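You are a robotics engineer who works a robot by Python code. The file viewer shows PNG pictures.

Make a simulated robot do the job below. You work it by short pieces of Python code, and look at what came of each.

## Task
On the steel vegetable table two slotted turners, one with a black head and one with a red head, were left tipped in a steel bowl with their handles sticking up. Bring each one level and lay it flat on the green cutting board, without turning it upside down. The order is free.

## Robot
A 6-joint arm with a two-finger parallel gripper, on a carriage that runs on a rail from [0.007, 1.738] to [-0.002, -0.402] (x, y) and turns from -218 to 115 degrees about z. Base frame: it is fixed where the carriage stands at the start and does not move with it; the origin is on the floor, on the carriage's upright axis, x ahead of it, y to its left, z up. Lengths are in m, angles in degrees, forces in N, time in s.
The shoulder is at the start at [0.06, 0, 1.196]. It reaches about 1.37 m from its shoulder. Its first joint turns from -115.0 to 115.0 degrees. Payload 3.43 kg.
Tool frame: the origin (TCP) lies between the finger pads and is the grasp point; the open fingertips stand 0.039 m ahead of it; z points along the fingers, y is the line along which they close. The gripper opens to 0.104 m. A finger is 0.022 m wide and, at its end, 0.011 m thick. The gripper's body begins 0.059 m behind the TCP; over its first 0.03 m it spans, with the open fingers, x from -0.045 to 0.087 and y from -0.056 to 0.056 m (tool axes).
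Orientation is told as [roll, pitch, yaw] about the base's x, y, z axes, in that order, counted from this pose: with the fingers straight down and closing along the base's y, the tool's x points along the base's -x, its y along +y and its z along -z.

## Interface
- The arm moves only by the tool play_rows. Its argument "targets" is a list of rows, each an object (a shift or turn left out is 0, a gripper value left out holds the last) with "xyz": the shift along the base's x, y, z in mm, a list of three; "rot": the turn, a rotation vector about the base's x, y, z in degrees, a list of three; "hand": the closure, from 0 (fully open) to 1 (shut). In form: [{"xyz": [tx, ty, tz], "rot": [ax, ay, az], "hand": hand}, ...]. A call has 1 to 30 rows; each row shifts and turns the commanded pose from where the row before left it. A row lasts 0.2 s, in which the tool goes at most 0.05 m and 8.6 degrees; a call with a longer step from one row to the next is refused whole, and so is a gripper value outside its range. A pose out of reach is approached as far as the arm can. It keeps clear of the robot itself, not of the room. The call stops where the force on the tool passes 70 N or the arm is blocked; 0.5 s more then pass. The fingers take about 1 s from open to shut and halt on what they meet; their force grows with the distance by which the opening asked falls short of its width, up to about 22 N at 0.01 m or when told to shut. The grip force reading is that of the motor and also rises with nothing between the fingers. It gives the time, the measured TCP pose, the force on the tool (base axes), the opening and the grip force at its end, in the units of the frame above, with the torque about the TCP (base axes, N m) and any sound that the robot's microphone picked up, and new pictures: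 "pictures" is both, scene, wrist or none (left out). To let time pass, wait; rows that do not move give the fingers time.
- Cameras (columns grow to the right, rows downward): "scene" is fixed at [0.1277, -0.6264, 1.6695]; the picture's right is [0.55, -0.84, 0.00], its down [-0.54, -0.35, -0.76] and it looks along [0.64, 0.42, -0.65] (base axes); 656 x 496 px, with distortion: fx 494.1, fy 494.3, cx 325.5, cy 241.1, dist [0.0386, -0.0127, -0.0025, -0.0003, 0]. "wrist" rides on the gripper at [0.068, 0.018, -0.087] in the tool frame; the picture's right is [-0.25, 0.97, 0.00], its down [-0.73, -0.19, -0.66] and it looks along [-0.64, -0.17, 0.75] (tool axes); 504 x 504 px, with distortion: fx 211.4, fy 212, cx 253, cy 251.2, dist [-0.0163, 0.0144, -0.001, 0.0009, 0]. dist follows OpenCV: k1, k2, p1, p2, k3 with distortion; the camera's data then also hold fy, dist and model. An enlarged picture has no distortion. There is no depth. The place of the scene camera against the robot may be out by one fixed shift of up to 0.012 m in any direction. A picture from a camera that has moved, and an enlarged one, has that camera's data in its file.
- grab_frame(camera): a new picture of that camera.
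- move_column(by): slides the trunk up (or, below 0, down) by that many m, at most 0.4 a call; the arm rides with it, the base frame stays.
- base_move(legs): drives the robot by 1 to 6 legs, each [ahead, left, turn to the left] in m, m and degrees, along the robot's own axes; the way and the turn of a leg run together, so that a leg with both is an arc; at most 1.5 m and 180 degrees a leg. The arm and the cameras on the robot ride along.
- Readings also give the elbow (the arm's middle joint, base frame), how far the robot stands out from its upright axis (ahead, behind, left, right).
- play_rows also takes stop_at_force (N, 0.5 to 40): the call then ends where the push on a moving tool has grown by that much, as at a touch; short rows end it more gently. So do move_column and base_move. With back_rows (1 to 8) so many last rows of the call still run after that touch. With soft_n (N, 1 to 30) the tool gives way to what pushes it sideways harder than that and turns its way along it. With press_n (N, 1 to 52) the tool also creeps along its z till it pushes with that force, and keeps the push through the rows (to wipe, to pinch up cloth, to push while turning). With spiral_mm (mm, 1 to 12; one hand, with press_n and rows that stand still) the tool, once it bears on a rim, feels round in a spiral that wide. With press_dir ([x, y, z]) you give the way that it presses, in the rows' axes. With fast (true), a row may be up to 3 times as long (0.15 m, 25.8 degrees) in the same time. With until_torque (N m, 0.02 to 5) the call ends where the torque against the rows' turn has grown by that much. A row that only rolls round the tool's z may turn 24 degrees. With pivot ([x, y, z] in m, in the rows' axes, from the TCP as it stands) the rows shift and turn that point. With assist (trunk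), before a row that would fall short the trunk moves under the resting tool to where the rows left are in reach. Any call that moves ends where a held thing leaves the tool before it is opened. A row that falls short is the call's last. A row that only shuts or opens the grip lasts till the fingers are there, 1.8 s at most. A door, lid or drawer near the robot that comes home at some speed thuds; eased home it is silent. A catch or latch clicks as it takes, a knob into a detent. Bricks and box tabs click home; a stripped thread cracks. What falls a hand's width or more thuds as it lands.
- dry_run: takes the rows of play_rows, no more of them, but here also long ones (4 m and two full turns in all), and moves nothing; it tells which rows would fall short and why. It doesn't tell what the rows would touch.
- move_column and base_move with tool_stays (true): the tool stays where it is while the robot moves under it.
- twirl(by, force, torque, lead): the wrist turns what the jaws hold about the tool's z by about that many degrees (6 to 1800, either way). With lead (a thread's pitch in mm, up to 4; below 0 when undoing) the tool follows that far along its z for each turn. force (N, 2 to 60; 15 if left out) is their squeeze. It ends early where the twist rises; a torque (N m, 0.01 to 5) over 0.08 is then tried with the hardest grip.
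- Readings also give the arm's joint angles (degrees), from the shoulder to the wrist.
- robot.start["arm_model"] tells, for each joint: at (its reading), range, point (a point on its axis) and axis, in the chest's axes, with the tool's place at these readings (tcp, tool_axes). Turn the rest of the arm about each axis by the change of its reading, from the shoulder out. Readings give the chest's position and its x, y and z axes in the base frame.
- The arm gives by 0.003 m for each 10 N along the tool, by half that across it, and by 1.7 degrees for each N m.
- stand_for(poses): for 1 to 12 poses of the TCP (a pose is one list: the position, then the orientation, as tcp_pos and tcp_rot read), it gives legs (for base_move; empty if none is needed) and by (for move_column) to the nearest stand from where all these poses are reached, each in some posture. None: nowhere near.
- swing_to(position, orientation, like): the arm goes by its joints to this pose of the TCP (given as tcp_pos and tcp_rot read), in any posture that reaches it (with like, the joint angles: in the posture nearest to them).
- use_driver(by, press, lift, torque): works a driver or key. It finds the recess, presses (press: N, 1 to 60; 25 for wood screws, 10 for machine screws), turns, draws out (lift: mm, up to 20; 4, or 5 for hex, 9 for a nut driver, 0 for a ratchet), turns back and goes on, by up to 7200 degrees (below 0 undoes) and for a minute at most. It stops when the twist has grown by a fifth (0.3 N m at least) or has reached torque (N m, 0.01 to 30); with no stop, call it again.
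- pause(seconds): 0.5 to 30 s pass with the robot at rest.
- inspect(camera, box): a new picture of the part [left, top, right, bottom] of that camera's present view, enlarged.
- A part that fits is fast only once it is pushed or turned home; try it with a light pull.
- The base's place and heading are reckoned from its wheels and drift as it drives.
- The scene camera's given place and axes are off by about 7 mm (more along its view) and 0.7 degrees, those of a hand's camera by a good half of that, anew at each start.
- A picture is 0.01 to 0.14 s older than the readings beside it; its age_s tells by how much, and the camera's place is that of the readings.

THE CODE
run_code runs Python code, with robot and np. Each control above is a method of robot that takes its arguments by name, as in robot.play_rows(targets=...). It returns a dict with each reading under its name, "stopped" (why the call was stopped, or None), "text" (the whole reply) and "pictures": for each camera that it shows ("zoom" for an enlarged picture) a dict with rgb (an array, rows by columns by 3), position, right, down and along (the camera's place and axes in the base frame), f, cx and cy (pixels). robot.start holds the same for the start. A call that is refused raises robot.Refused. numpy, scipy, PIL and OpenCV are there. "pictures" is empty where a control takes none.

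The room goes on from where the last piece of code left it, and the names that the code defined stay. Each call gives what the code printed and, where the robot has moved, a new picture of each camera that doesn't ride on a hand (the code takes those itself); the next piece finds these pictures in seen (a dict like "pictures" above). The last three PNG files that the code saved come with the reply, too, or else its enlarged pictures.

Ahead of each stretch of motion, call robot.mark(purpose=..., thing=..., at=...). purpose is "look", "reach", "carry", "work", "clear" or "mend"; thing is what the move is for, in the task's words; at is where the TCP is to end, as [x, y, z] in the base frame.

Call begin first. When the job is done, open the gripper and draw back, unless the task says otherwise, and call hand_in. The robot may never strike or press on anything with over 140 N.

Request:
begin()

```text
The code runs in /workdir/runs/start0.
clock: 0.0
tcp_pos: [0.3913, -0.0444, 1.315]
tcp_rot: [-0.2, 0.2, -7.0]
wrist_force: [0.5, 0.4, -0.1]
ft_torque: [0.03, -0.01, 0.01]
width: 0.1042
finger_force: 0.2
joint angles: [7.6, -0.4, 0.0, 146.7, -0.1, 34.0, -0.5]
elbow: [0.1007, -0.0065, 1.8886]
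trunk travel left (down, up): [-0.811, 0.179]
robot x, y, heading: [-0.0074, 0.0021, -0.1]
stands out: [0.457, 0.25, 1.968, 0.633]
chest position: [-0.0002, -0.0003, 1.196]
chest axes: [[1.0, 0.0, 0.0], [0.0, 1.0, 0.0], [0.0, 0.0, 1.0]]
at 0 s; pictures: scene
```

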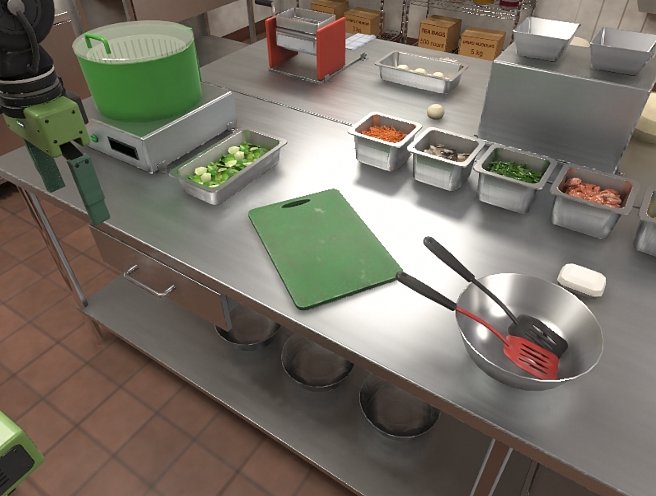

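```python
from PIL import Image
import json
print({k:v for k,v in robot.start.items() if k not in('pictures','text')})
r=robot.grab_frame(camera='wrist'); W0=r['pictures']['wrist']
Image.fromarray(W0['rgb']).resize((1008,1008),Image.LANCZOS).save('w0.png')
print({k:v for k,v in W0.items() if k!='rgb'})
r=robot.inspect(camera='scene',box=[380,215,620,405]); Z1=r['pictures']['zoom']
print({k:v for k,v in Z1.items() if k!='rgb'},Z1['rgb'].shape)
Image.fromarray(Z1['rgb']).save('z1.png')
r=robot.inspect(camera='scene',box=[230,165,430,325]); Z2=r['pictures']['zoom']
Image.fromarray(Z2['rgb']).save('z2.png')
S0=robot.start['pictures']['scene']
print({k:v for k,v in S0.items() if k!='rgb'})
```

```text
{'stopped': None, 'clock': 0.0, 'tcp_pos': [0.3913, -0.0444, 1.315], 'tcp_rot': [-0.2, 0.2, -7.0], 'wrist_force': [0.5, 0.4, -0.1], 'ft_torque': [0.03, -0.01, 0.01], 'width': 0.1042, 'finger_force': 0.2, 'joint angles': [7.6, -0.4, 0.0, 146.7, -0.1, 34.0, -0.5], 'elbow': [0.1007, -0.0065, 1.8886], 'trunk travel left (down, up)': [-0.811, 0.179], 'robot x, y, heading': [-0.0074, 0.0021, -0.1], 'stands out': [0.457, 0.25, 1.968, 0.633], 'chest position': [-0.0002, -0.0003, 1.196], 'chest axes': [[1.0, 0.0, 0.0], [0.0, 1.0, 0.0], [0.0, 0.0, 1.0]], 'arm_model': {'at': [7.58, -0.41, 0.0, 146.68, -0.14, 34.0, -0.45], 'range': [[-112.0, 112.0], [-18.0, 155.0], [0.0, 0.0], [2.0, 147.0], [-164.0, 164.0], [-115.0, 115.0], [-172.0, 172.0]], 'point': [[0.06, 0.0, -0.1], [0.06, 0.0, 0.0], [0.0585, 0.0002, 0.207], [0.1011, -0.0055, 0.6903], [0.2204, -0.0213, 0.5937], [0.3926, -0.0442, 0.3335], [0.3922, -0.0443, 0.2635]], 'axis': [[0.0, 0.0, -1.0], [0.1319, 0.9913, 0.0], [0.0, 0.0, 0.0], [0.1319, 0.9913, 0.0], [0.5504, -0.0732, -0.8317], [0.1298, 0.9915, -0.0014], [-0.0049, -0.0007, -1.0]], 'slides':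 [False, False, False, False, False, False, False], 'tcp': [0.3915, -0.0444, 0.119], 'tool_axes': [[-0.9925, 0.122, 0.0048], [0.122, 0.9925, -0.0013], [-0.0049, -0.0007, -1.0]]}}
{'position': array([ 0.3266, -0.0185,  1.4013]), 'right': array([ 0.3693,  0.9293, -0.0037]), 'down': array([ 0.7047, -0.2775,  0.6531]), 'along': array([ 0.6058, -0.2438, -0.7573]), 'f': 211.4, 'cx': 253.0, 'cy': 251.2, 'fy': 212.0, 'dist': array([-0.0163,  0.0144, -0.001 ,  0.0009,  0.    ]), 'model': 'radial', 'age_s': 0.025}
{'position': array([ 0.1277, -0.6264,  1.6695]), 'right': array([ 0.5472, -0.837 ,  0.    ]), 'down': array([-0.542 , -0.3543, -0.7621]), 'along': array([ 0.6378,  0.417 , -0.6475]), 'f': 1307.7, 'cx': -129.4, 'cy': 68.8, 'age_s': 0.045} (502, 656, 3)
{'position': array([ 0.1277, -0.6264,  1.6695]), 'right': array([ 0.5472, -0.837 ,  0.    ]), 'down': array([-0.542 , -0.3543, -0.7621]), 'along': array([ 0.6378,  0.417 , -0.6475]), 'f': 494.1, 'cx': 325.5, 'cy': 241.1, 'fy': 494.3, 'dist': array([ 0.0386, -0.0127, -0.0025, -0.0003,  0.    ]), 'model': 'radial', 'age_s': 0.045}
at 0 s; pictures: w0.png, z1.png, z2.png
```

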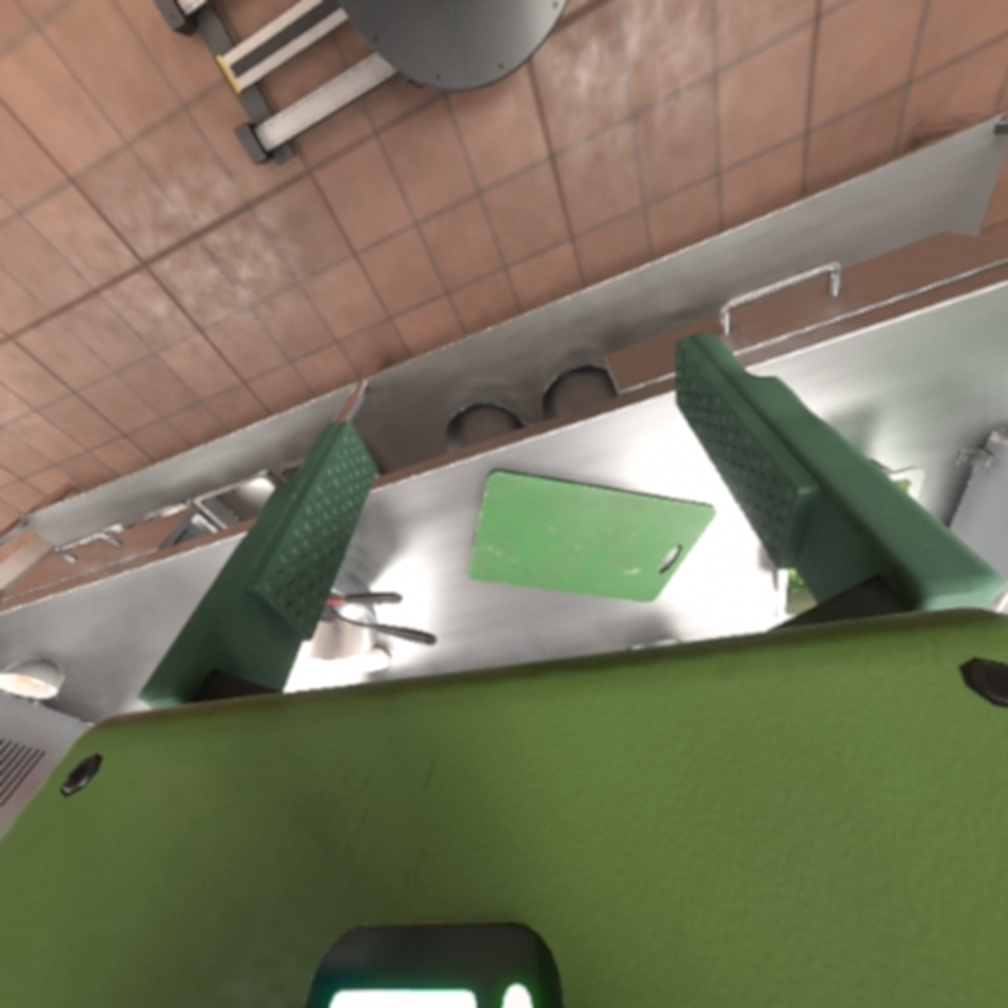

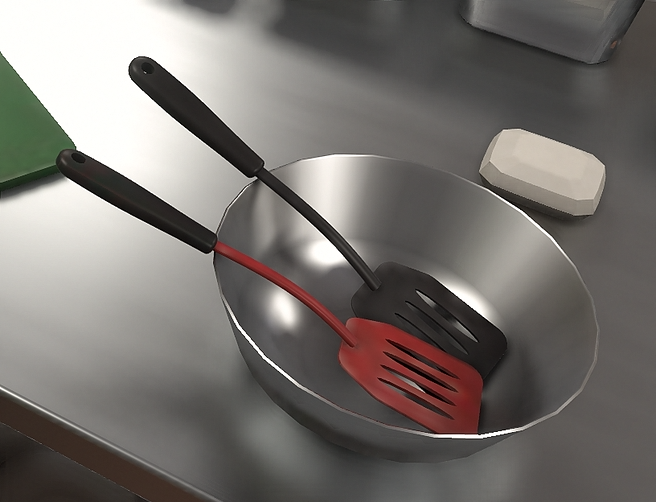

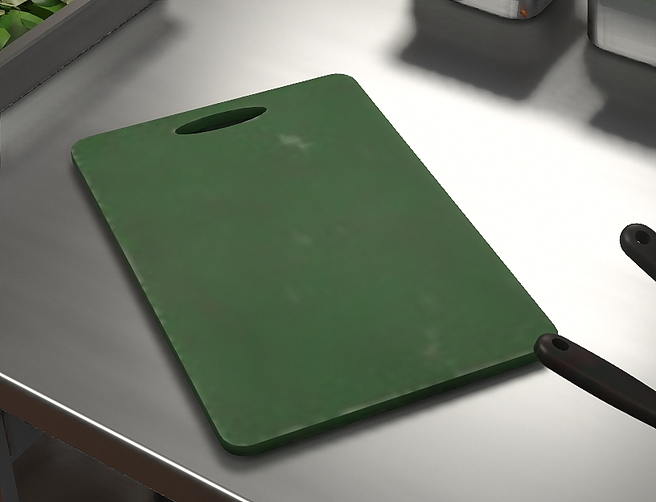

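```python
import cv2
def ray(P,u,v):
    if 'dist' in P:
        K=np.array([[P['f'],0,P['cx']],[0,P.get('fy',P['f']),P['cy']],[0,0,1]])
        x,y=cv2.undistortPoints(np.array([[[u,v]]],float),K,np.array(P['dist'],float))[0,0]
    else:
        x,y=(u-P['cx'])/P['f'],(v-P['cy'])/P['f']
    d=x*np.array(P['right'])+y*np.array(P['down'])+np.array(P['along'])
    return np.array(P['position']),d/np.linalg.norm(d)
def proj(P,X):
    X=np.atleast_2d(X)-P['position']
    c=np.stack([X@P['right'],X@P['down'],X@P['along']],1)
    K=np.array([[P['f'],0,P['cx']],[0,P.get('fy',P['f']),P['cy']],[0,0,1]])
    p,_=cv2.projectPoints(c,np.zeros(3),np.zeros(3),K,np.array(P.get('dist',np.zeros(5)),float))
    return p[:,0]
def tri(*rs):
    A=np.zeros((3,3));b=np.zeros(3)
    for o,d in rs:
        M=np.eye(3)-np.outer(d,d);A+=M;b+=M@o
    X=np.linalg.solve(A,b)
    return X,[round(float(np.linalg.norm(np.cross(X-o,d))),4) for o,d in rs]
def onz(P,u,v,z):
    o,d=ray(P,u,v);return o+d*(z-o[2])/d[2]
np.set_printoptions(precision=4,suppress=True)
def zoom(cam,box,name,scale=1):
    Z=robot.inspect(camera=cam,box=box)['pictures']['zoom']
    im=Image.fromarray(Z['rgb'])
    if scale!=1: im=im.resize((int(im.width*scale),int(im.height*scale)),Image.LANCZOS)
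    im.save(name);return Z
WZ1=zoom('wrist',[145,270,229,354],'a.png',2)
WZ2=zoom('wrist',[225,200,365,340],'b.png',2)
Image.fromarray(Z1['rgb']).resize((1312,1004),Image.LANCZOS).save('c.png')
print(WZ1['rgb'].shape)
```

```text
(504, 504, 3)
at 0 s; pictures: a.png, b.png, c.png
```

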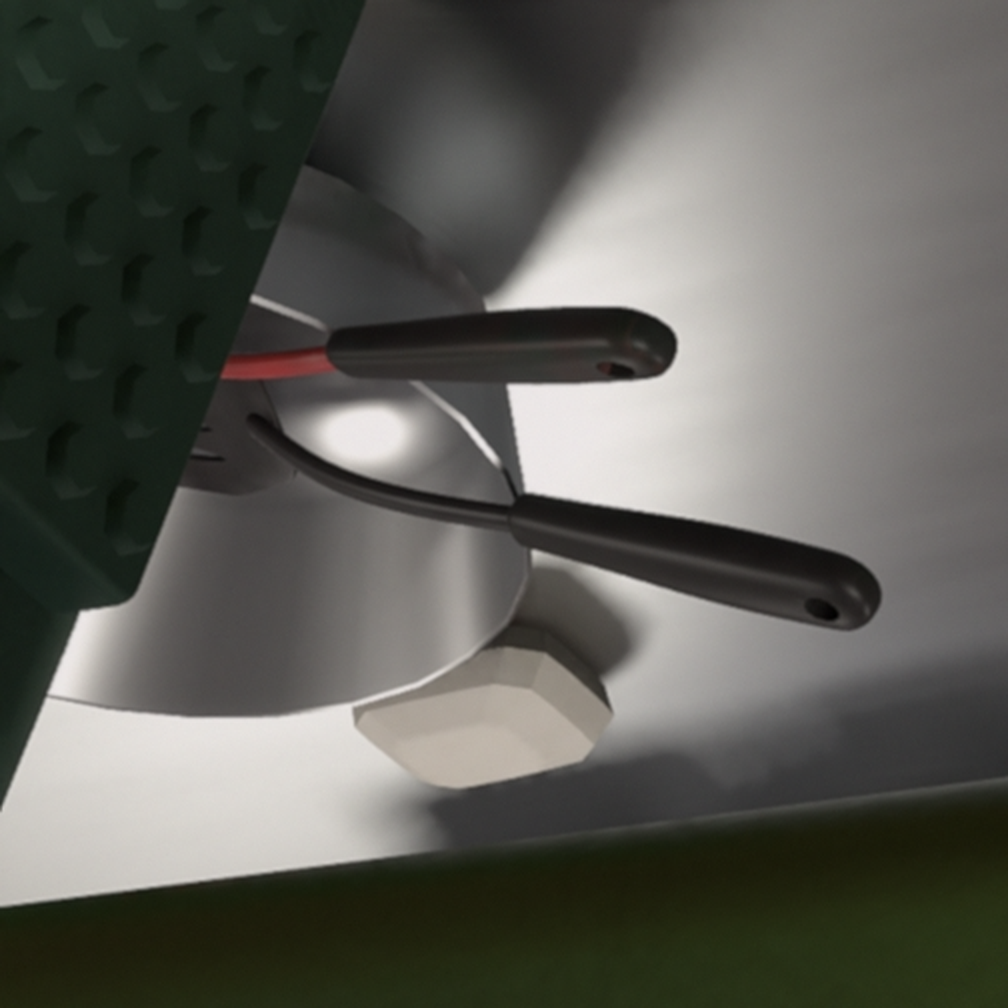

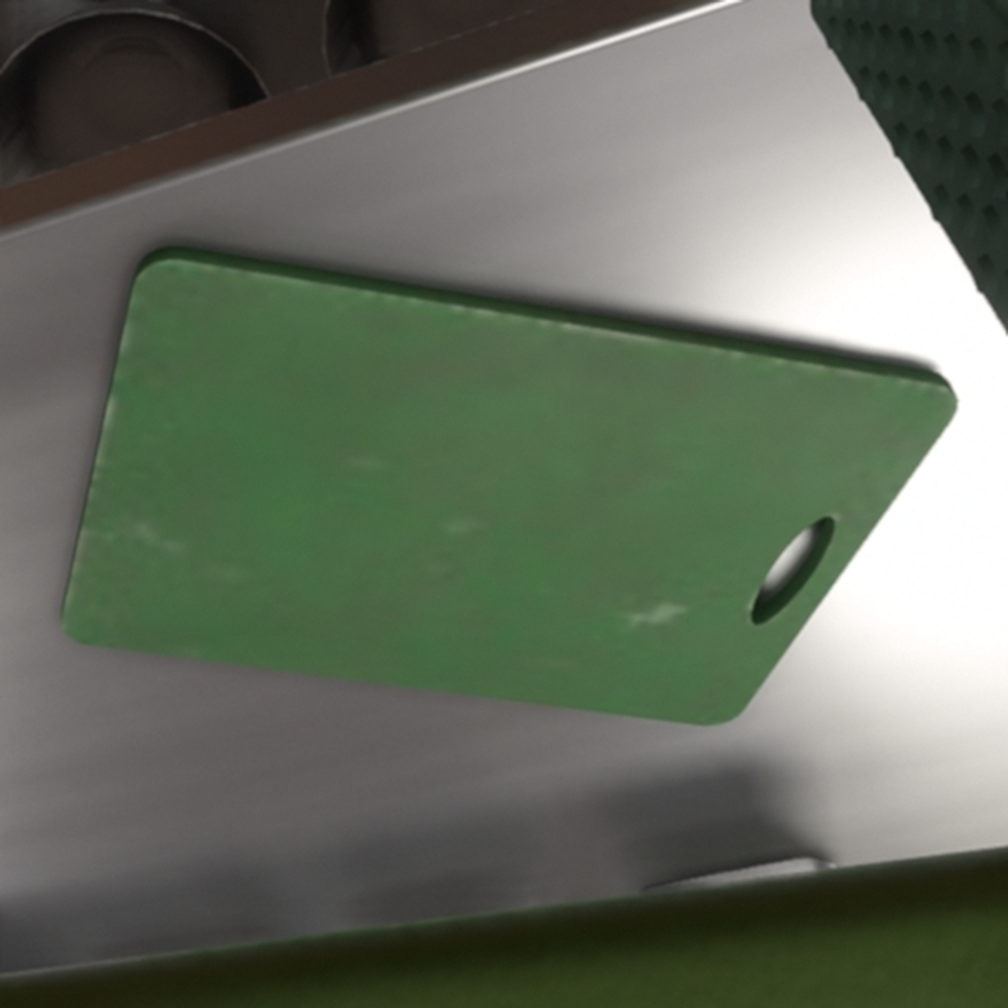

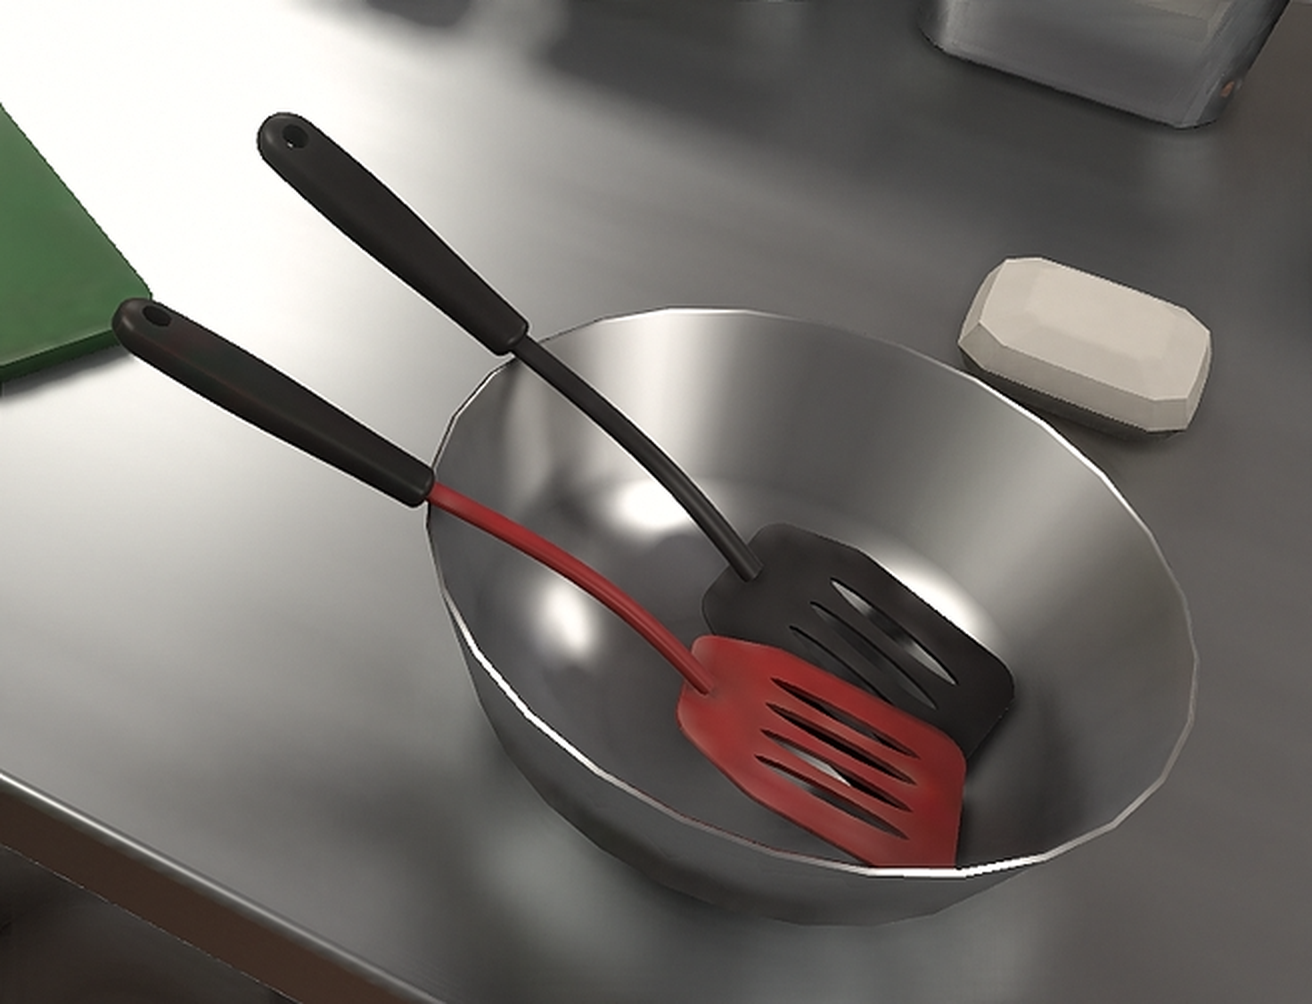

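```python
def r2(P,u,v,s=2): return ray(P,(u+.5)/s-.5,(v+.5)/s-.5)
pairs={
'red hole':((157,316),(616,370)),
'red collar':((430,489),(330,354)),
'red end':((114,316),(676,345)),
'blk hole':((293,135),(821,608)),
'blk collar':((519,343),(512,518)),
'blk end':((263,124),(880,598)),
'blk neck':((754,574),(253,421)),
}
for k,(a,b) in pairs.items(): print(k,*tri(r2(Z1,*a),r2(WZ1,*b)))
bp={'holeL':((175,131),(833,517)),'holeR':((267,109),(756,624)),'mark':((293,142),(662,613)),'mark2':((431,348),(143,531)),'mark3':((302,238),(460,526))}
for k,(a,b) in bp.items(): print(k,*tri(ray(Z2,*a),r2(WZ2,*b)))
```

```text
red hole [ 0.7683 -0.3834  1.0115] [0.0047, 0.0047]
red collar [ 0.7754 -0.4894  0.9752] [0.0065, 0.0065]
red end [ 0.7684 -0.3675  1.0055] [0.0028, 0.0028]
blk hole [ 0.8823 -0.3848  1.0159] [0.0048, 0.0048]
blk collar [ 0.866  -0.4894  0.9729] [0.0057, 0.0057]
blk end [ 0.8888 -0.3702  1.0113] [0.0039, 0.0039]
blk neck [ 0.8524 -0.5941  0.921 ] [0.0065, 0.0065]
holeL [0.9732 0.0718 0.8626] [0.0028, 0.0028]
holeR [1.0434 0.0225 0.8636] [0.0026, 0.0026]
mark [ 1.0156 -0.0238  0.8635] [0.0026, 0.0026]
mark2 [ 0.8445 -0.2568  0.8762] [0.0059, 0.0059]
mark3 [ 0.903  -0.1067  0.8712] [0.0044, 0.0044]
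at 0 s; pictures: none, as the robot has not moved
```

```python
G0=zoom('scene',[0,80,200,231],'a.png',2)
H0=zoom('scene',[470,300,590,391],'b.png',2)
Image.fromarray(Z2['rgb']).resize((1312,1004),Image.LANCZOS).save('c.png')
print(G0['rgb'].shape,H0['rgb'].shape,Z2['rgb'].shape)
```

```text
(502, 656, 3) (502, 656, 3) (502, 656, 3)
at 0 s; pictures: a.png, b.png, c.png
```

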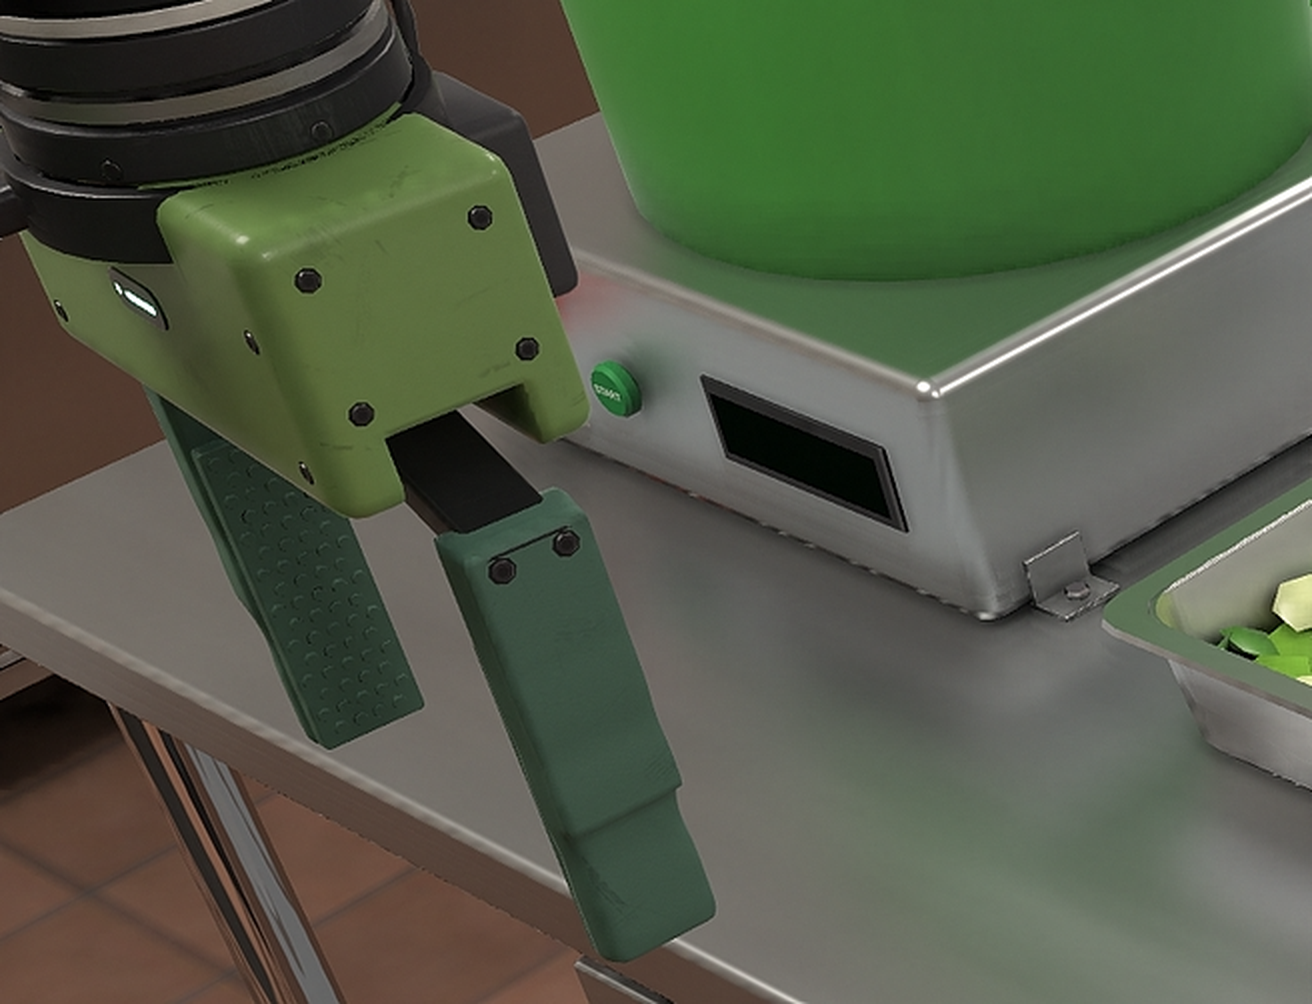

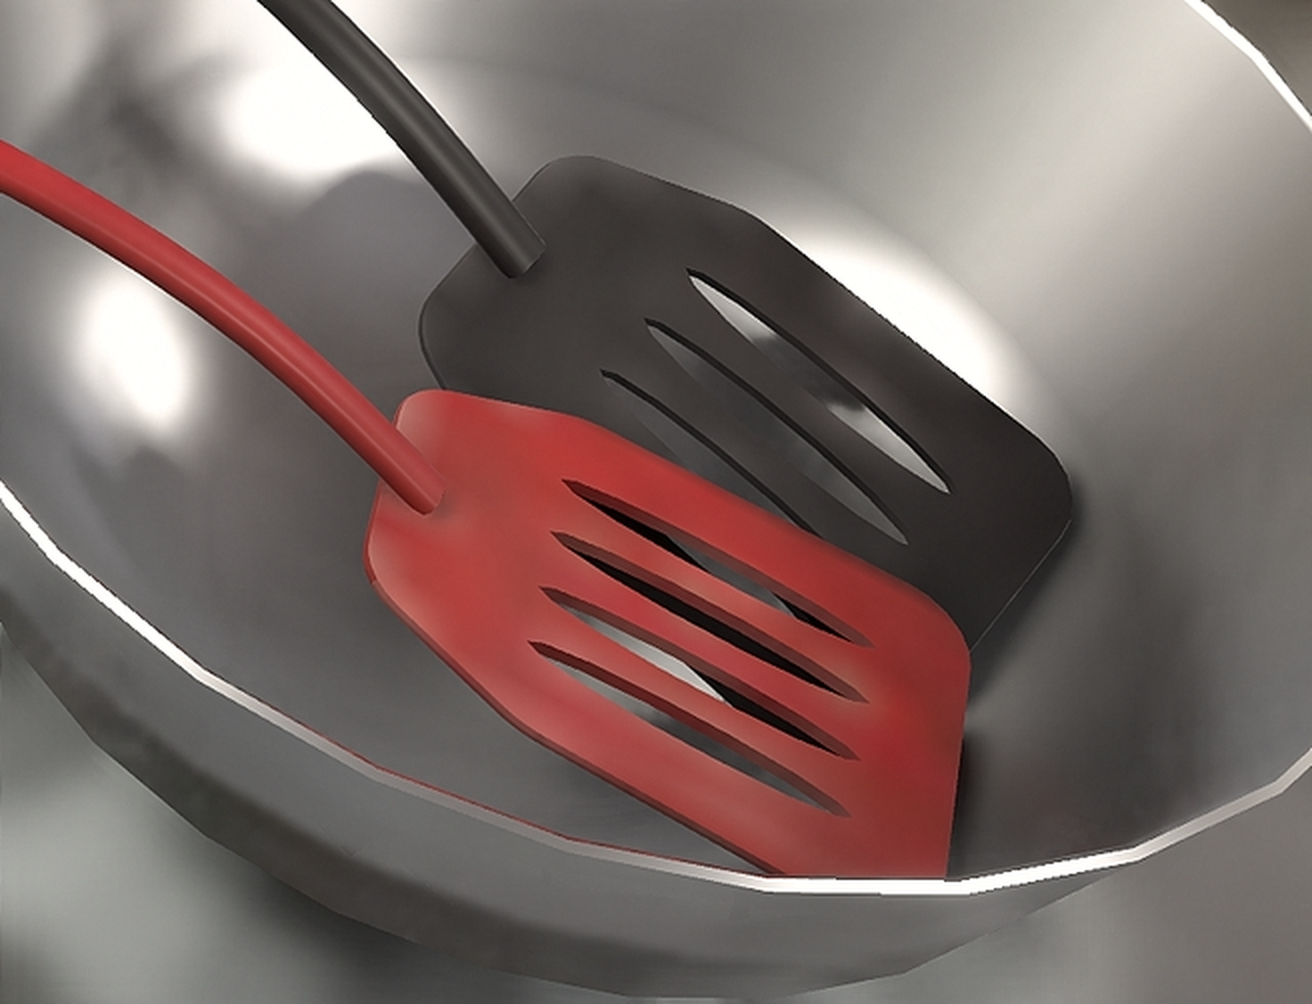

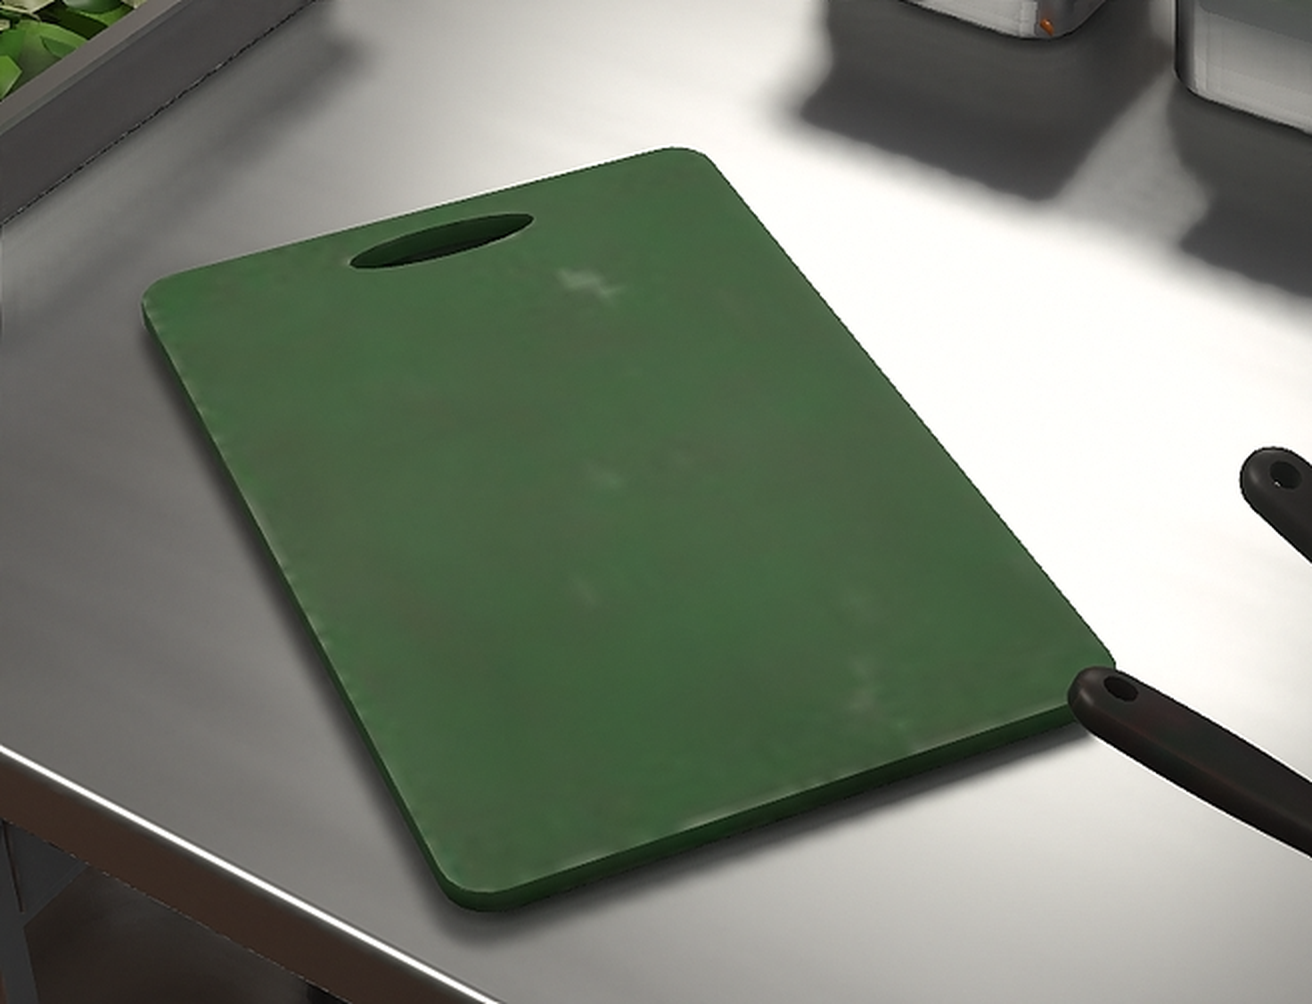

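```python
from scipy.spatial.transform import Rotation as Rot, Slerp
R0=np.diag([-1.,1,-1])
def Rof(rpy): return Rot.from_euler('xyz',rpy,degrees=True).as_matrix()@R0
def rpyof(R): return Rot.from_matrix(R@R0.T).as_euler('xyz',degrees=True)
def unit(v): v=np.array(v,float);return v/np.linalg.norm(v)
def frame(xdir,zdir):
    x=unit(xdir);z=unit(np.array(zdir)-x*np.dot(zdir,x));return np.stack([x,np.cross(z,x),z],1)
print(Rof(robot.start['tcp_rot']).T)
cur=dict(p=np.array(robot.start['tcp_pos']),R=Rof(robot.start['tcp_rot']))
def rows_from(poses,p0,Rs,hands=None):
    rows=[];p,R=p0,Rs
    for i,(q,Q) in enumerate(poses):
        row={'xyz':[float(x) for x in (q-p)*1000],'rot':[float(x) for x in Rot.from_matrix(Q@R.T).as_rotvec(degrees=True)]}
        if hands is not None and hands[i] is not None: row['hand']=float(hands[i])
        rows.append(row);p,R=q,Q
    return rows
def bez(ps,t):
    ps=[np.array(p,float) for p in ps]
    while len(ps)>1: ps=[a*(1-t)+b*t for a,b in zip(ps[:-1],ps[1:])]
    return ps[0]
def ease(n,k=3):
    v=np.array([min(1,(i+1)/(k+1),(n-i)/(k+1)) for i in range(n)]);return np.cumsum(v)/v.sum()
def slerp(A,B,t): return Rot.from_rotvec(Rot.from_matrix(B@A.T).as_rotvec()*t).as_matrix()@A
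def mx(rows): return max(np.linalg.norm(r['xyz']) for r in rows),max(np.linalg.norm(r['rot']) for r in rows)
def show(r): print({k:v for k,v in r.items() if k in('stopped','clock','tcp_pos','tcp_rot','wrist_force','ft_torque','width','finger_force','joint angles') or 'sound' in k or 'mean' in k})
g=np.array([0.773,-0.46,0.984])
Rg=frame([-0.06,0.96,0.27],[-0.15,0.27,-0.95])
ppre=g-Rg[:,2]*0.135
print(ppre,rpyof(Rg))
ts=ease(19)
poses=[(bez([cur['p'],[0.66,-0.36,1.29],ppre],t),slerp(cur['R'],Rg,t)) for t in ts]
rows=rows_from(poses,cur['p'],cur['R'])
print(mx(rows))
print(robot.dry_run(targets=rows)['text'])
for uv in [(130,285),(700,138),(1125,685),(455,905)]: print(onz(Z2,(uv[0]+.5)/2-.5,(uv[1]+.5)/2-.5,0.868))
```

```text
[[-0.9925  0.1219  0.0035]
 [ 0.1219  0.9925 -0.0035]
 [-0.0039 -0.003  -1.    ]]
[ 0.7932 -0.495   1.1128] [ -7.6438  15.6796 -86.4237]
(np.float64(48.60272000059197), np.float64(4.996249914202567))
would fall short: row 5, 6, 7, 8, 9, 10, 11, 12, 13, 14, 15, 16, 17, 18, 19 (row 5: the arm would meet the robot's body; short by 0.006 m and 1.0 degrees; no clear posture reaches the last pose from here; with assist the robot looks for a place from which the rows are in reach)
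[0.9067 0.1389 0.868 ]
[ 1.1357 -0.0067  0.868 ]
[ 0.9183 -0.329   0.868 ]
[ 0.6948 -0.1847  0.868 ]
at 0 s; pictures: scene
```

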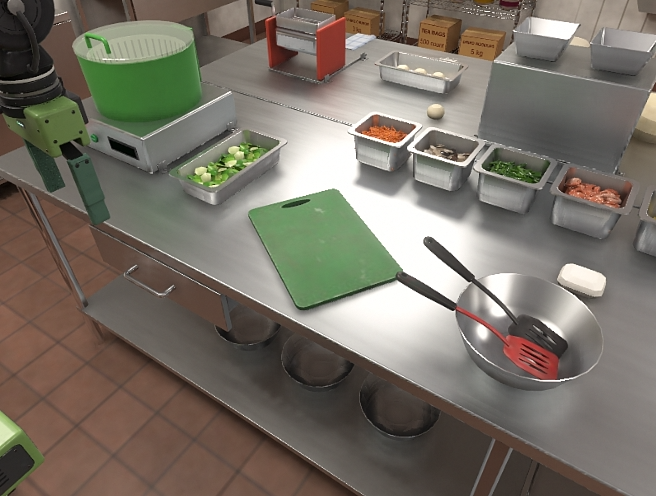

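```python
def dr(poses,p0=None,Rs=None):
    rows=rows_from(poses,cur['p'] if p0 is None else p0,cur['R'] if Rs is None else Rs)
    return robot.dry_run(targets=rows)['text']
print('shift only',dr([(p,cur['R']) for p,R in poses]))
print('turn only',dr([(cur['p'],R) for p,R in poses]))
print('ahead',dr([(cur['p']+np.array([0.04*i,0,0]),cur['R']) for i in range(1,12)]))
print(robot.stand_for(poses=[list(map(float,ppre))+list(map(float,rpyof(Rg)))])['text'])
print(robot.stand_for(poses=[list(map(float,ppre))+list(map(float,rpyof(Rg))),[0.777,-0.467,1.01]+list(map(float,rpyof(Rg))),[0.87,-0.47,1.01,0,18,-98],[0.91,-0.01,0.91,0,0,-124],[1.0,-0.07,0.91,0,0,-124]])['text'])
```

```text
shift only would fall short: row 6, 7, 8, 9, 10, 11, 12, 13, 14, 15, 16, 17, 18, 19 (row 6: the arm would meet the robot's body; short by 0.045 m and 0.0 degrees; no clear posture reaches the last pose from here; with assist the robot looks for a place from which the rows are in reach)
turn only every row is in reach
ahead every row is in reach
legs: [[-0.0003, -0.0699, 0.0], [0.0, 0.0, -15.0]]
by: 0.0
legs: [[-0.0003, -0.0699, 0.0], [0.0, 0.0, -15.0]]
by: 0.0
at 0 s; pictures: scene
```

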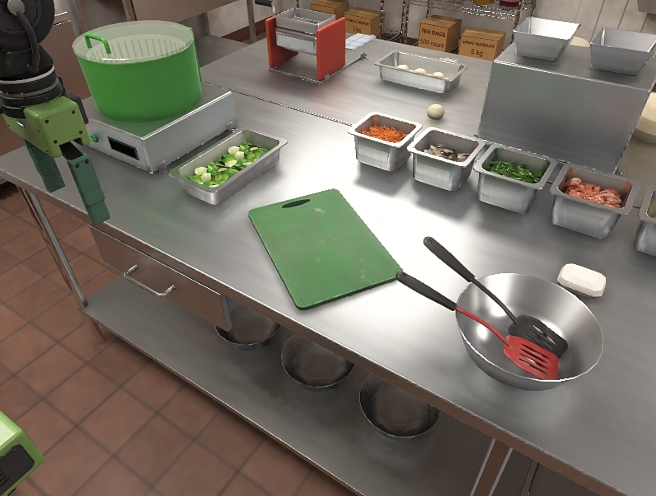

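```python
for z in (1.1,0.92):
  for sgn in (-1,1):
    ps=[(np.array([0.9,0,z]),Rof([0,0,-95]))]
    for a in range(2,50,2):
        ps.append((np.array([0.06+0.84*np.cos(np.radians(a)),sgn*0.84*np.sin(np.radians(a)),z]),Rof([0,0,-95+sgn*a])))
    print(z,sgn,dr(ps))
print(robot.start['text'])
```

```text
1.1 -1 would fall short: row 12, 13, 14, 15, 16, 17, 18, 19, 20, 21, 22, 23, 24, 25 (row 12: the arm would meet the robot's body; short by 0.012 m and 1.0 degrees; no clear posture reaches the last pose from here; with assist the robot looks for a place from which the rows are in reach)
1.1 1 would fall short: row 12, 13, 14, 15, 16, 17, 18, 19, 20, 21, 22, 23, 24, 25 (row 12: the arm would meet the robot's body; short by 0.011 m and 1.0 degrees; no clear posture reaches the last pose from here; with assist the robot looks for a place from which the rows are in reach)
0.92 -1 would fall short: row 12, 13, 14, 15, 16, 17, 18, 19, 20, 21, 22, 23, 24, 25 (row 12: the arm would meet the robot's body; short by 0.011 m and 1.0 degrees; no clear posture reaches the last pose from here; with assist the robot looks for a place from which the rows are in reach)
0.92 1 would fall short: row 12, 13, 14, 15, 16, 17, 18, 19, 20, 21, 22, 23, 24, 25 (row 12: the arm would meet the robot's body; short by 0.011 m and 1.0 degrees; no clear posture reaches the last pose from here; with assist the robot looks for a place from which the rows are in reach)
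clock: 0.0
tcp_pos: [0.3913, -0.0444, 1.315]
tcp_rot: [-0.2, 0.2, -7.0]
wrist_force: [0.5, 0.4, -0.1]
ft_torque: [0.03, -0.01, 0.01]
width: 0.1042
finger_force: 0.2
joint angles: [7.6, -0.4, 0.0, 146.7, -0.1, 34.0, -0.5]
elbow: [0.1007, -0.0065, 1.8886]
trunk travel left (down, up): [-0.811, 0.179]
robot x, y, heading: [-0.0074, 0.0021, -0.1]
stands out: [0.457, 0.25, 1.968, 0.633]
chest position: [-0.0002, -0.0003, 1.196]
chest axes: [[1.0, 0.0, 0.0], [0.0, 1.0, 0.0], [0.0, 0.0, 1.0]]
at 0 s; pictures: scene
```

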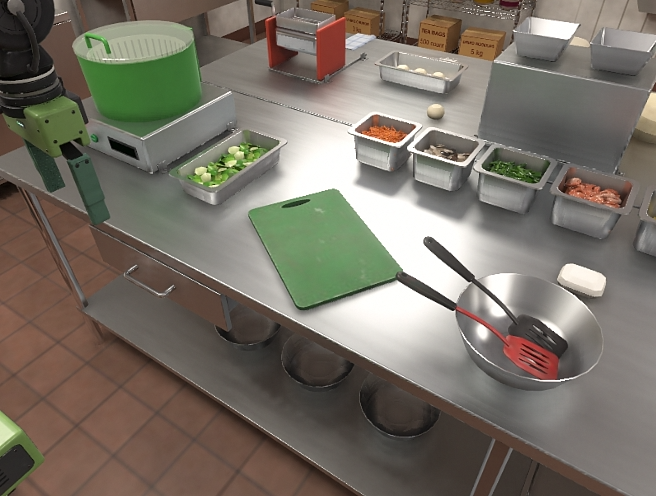

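```python
robot.mark(purpose='reach',thing='slotted turner with the red head',at=[0.777,-0.467,1.01])
r=robot.base_move(legs=[[0,0,-18]]); print(r['text'])
def sync(r): cur['p']=np.array(r['tcp_pos']);cur['R']=Rof(r['tcp_rot'])
sync(r); st1=dict(cur)
ts=ease(18)
poses=[(bez([cur['p'],[0.68,-0.42,1.28],ppre],t),slerp(cur['R'],Rg,t)) for t in ts]
rows=rows_from(poses,cur['p'],cur['R'])
print(mx(rows)); print(robot.dry_run(targets=rows)['text'])
W1=robot.grab_frame(camera='wrist')['pictures']['wrist']
Image.fromarray(W1['rgb']).resize((1008,1008),Image.LANCZOS).save('a.png')
```

```text
clock: 1.5
tcp_pos: [0.3571, -0.1636, 1.3133]
tcp_rot: [-0.1, 0.1, -25.1]
wrist_force: [-0.3, -0.4, -0.5]
ft_torque: [0.01, -0.04, 0.03]
width: 0.1042
finger_force: 0.1
joint angles: [7.6, -0.4, 0.0, 146.7, -0.1, 34.0, -0.5]
elbow: [0.0945, -0.0366, 1.8855]
trunk travel left (down, up): [-0.811, 0.179]
robot x, y, heading: [-0.0032, -0.0012, -18.3]
stands out: [0.457, 0.73, 1.915, 0.643]
chest position: [-0.0002, -0.0003, 1.196]
chest axes: [[0.9508, -0.3098, 0.0], [0.3098, 0.9508, 0.0], [0.0, 0.0, 1.0]]
(np.float64(50.51299248018887), np.float64(4.165172320381388))
every row is in reach
at 2 s; pictures: scene, a.png
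```

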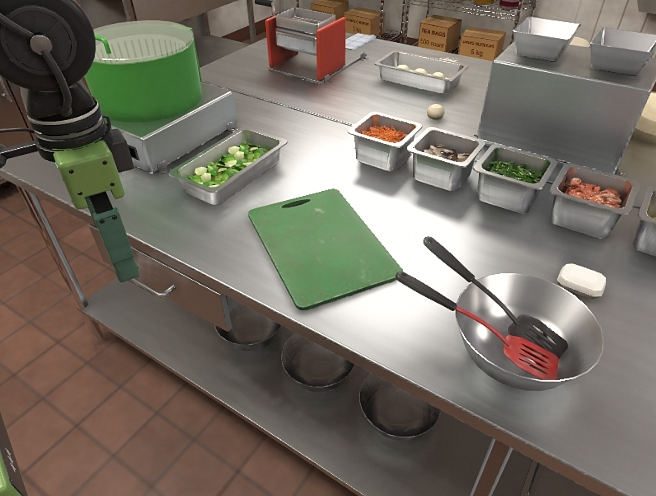

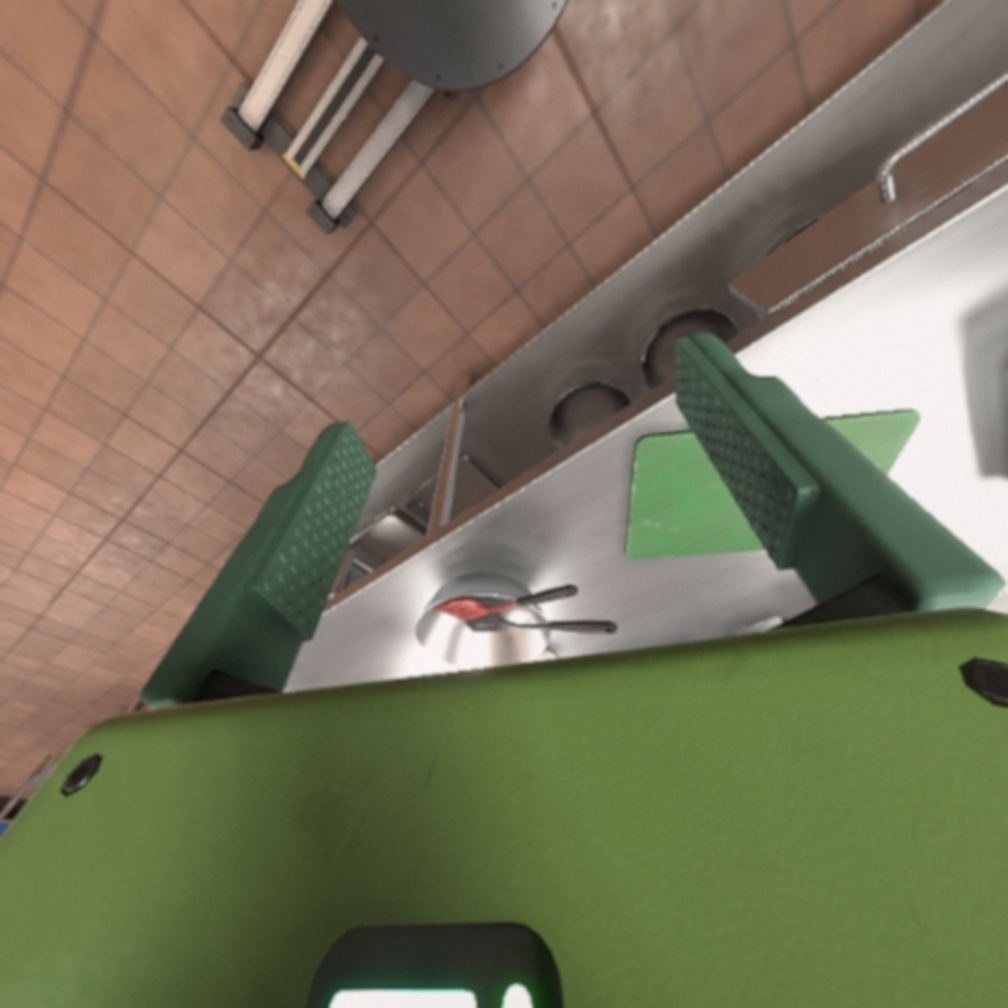

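```python
W1a=zoom('wrist',[205,255,315,365],'a.png',2)
G1=zoom('scene',[40,170,200,291],'b.png',2)
F1=zoom('wrist',[150,120,380,350],'c.png',2)
print({k:v for k,v in W1a.items() if k!='rgb'})
```

```text
{'position': array([ 0.3038, -0.1193,  1.4019]), 'right': array([ 0.6387,  0.7695, -0.0026]), 'down': array([ 0.5829, -0.4817,  0.6544]), 'along': array([ 0.5022, -0.4194, -0.7561]), 'f': 963.8, 'cx': 220.2, 'cy': -17.0, 'age_s': 0.041}
at 2 s; pictures: a.png, b.png, c.png
```

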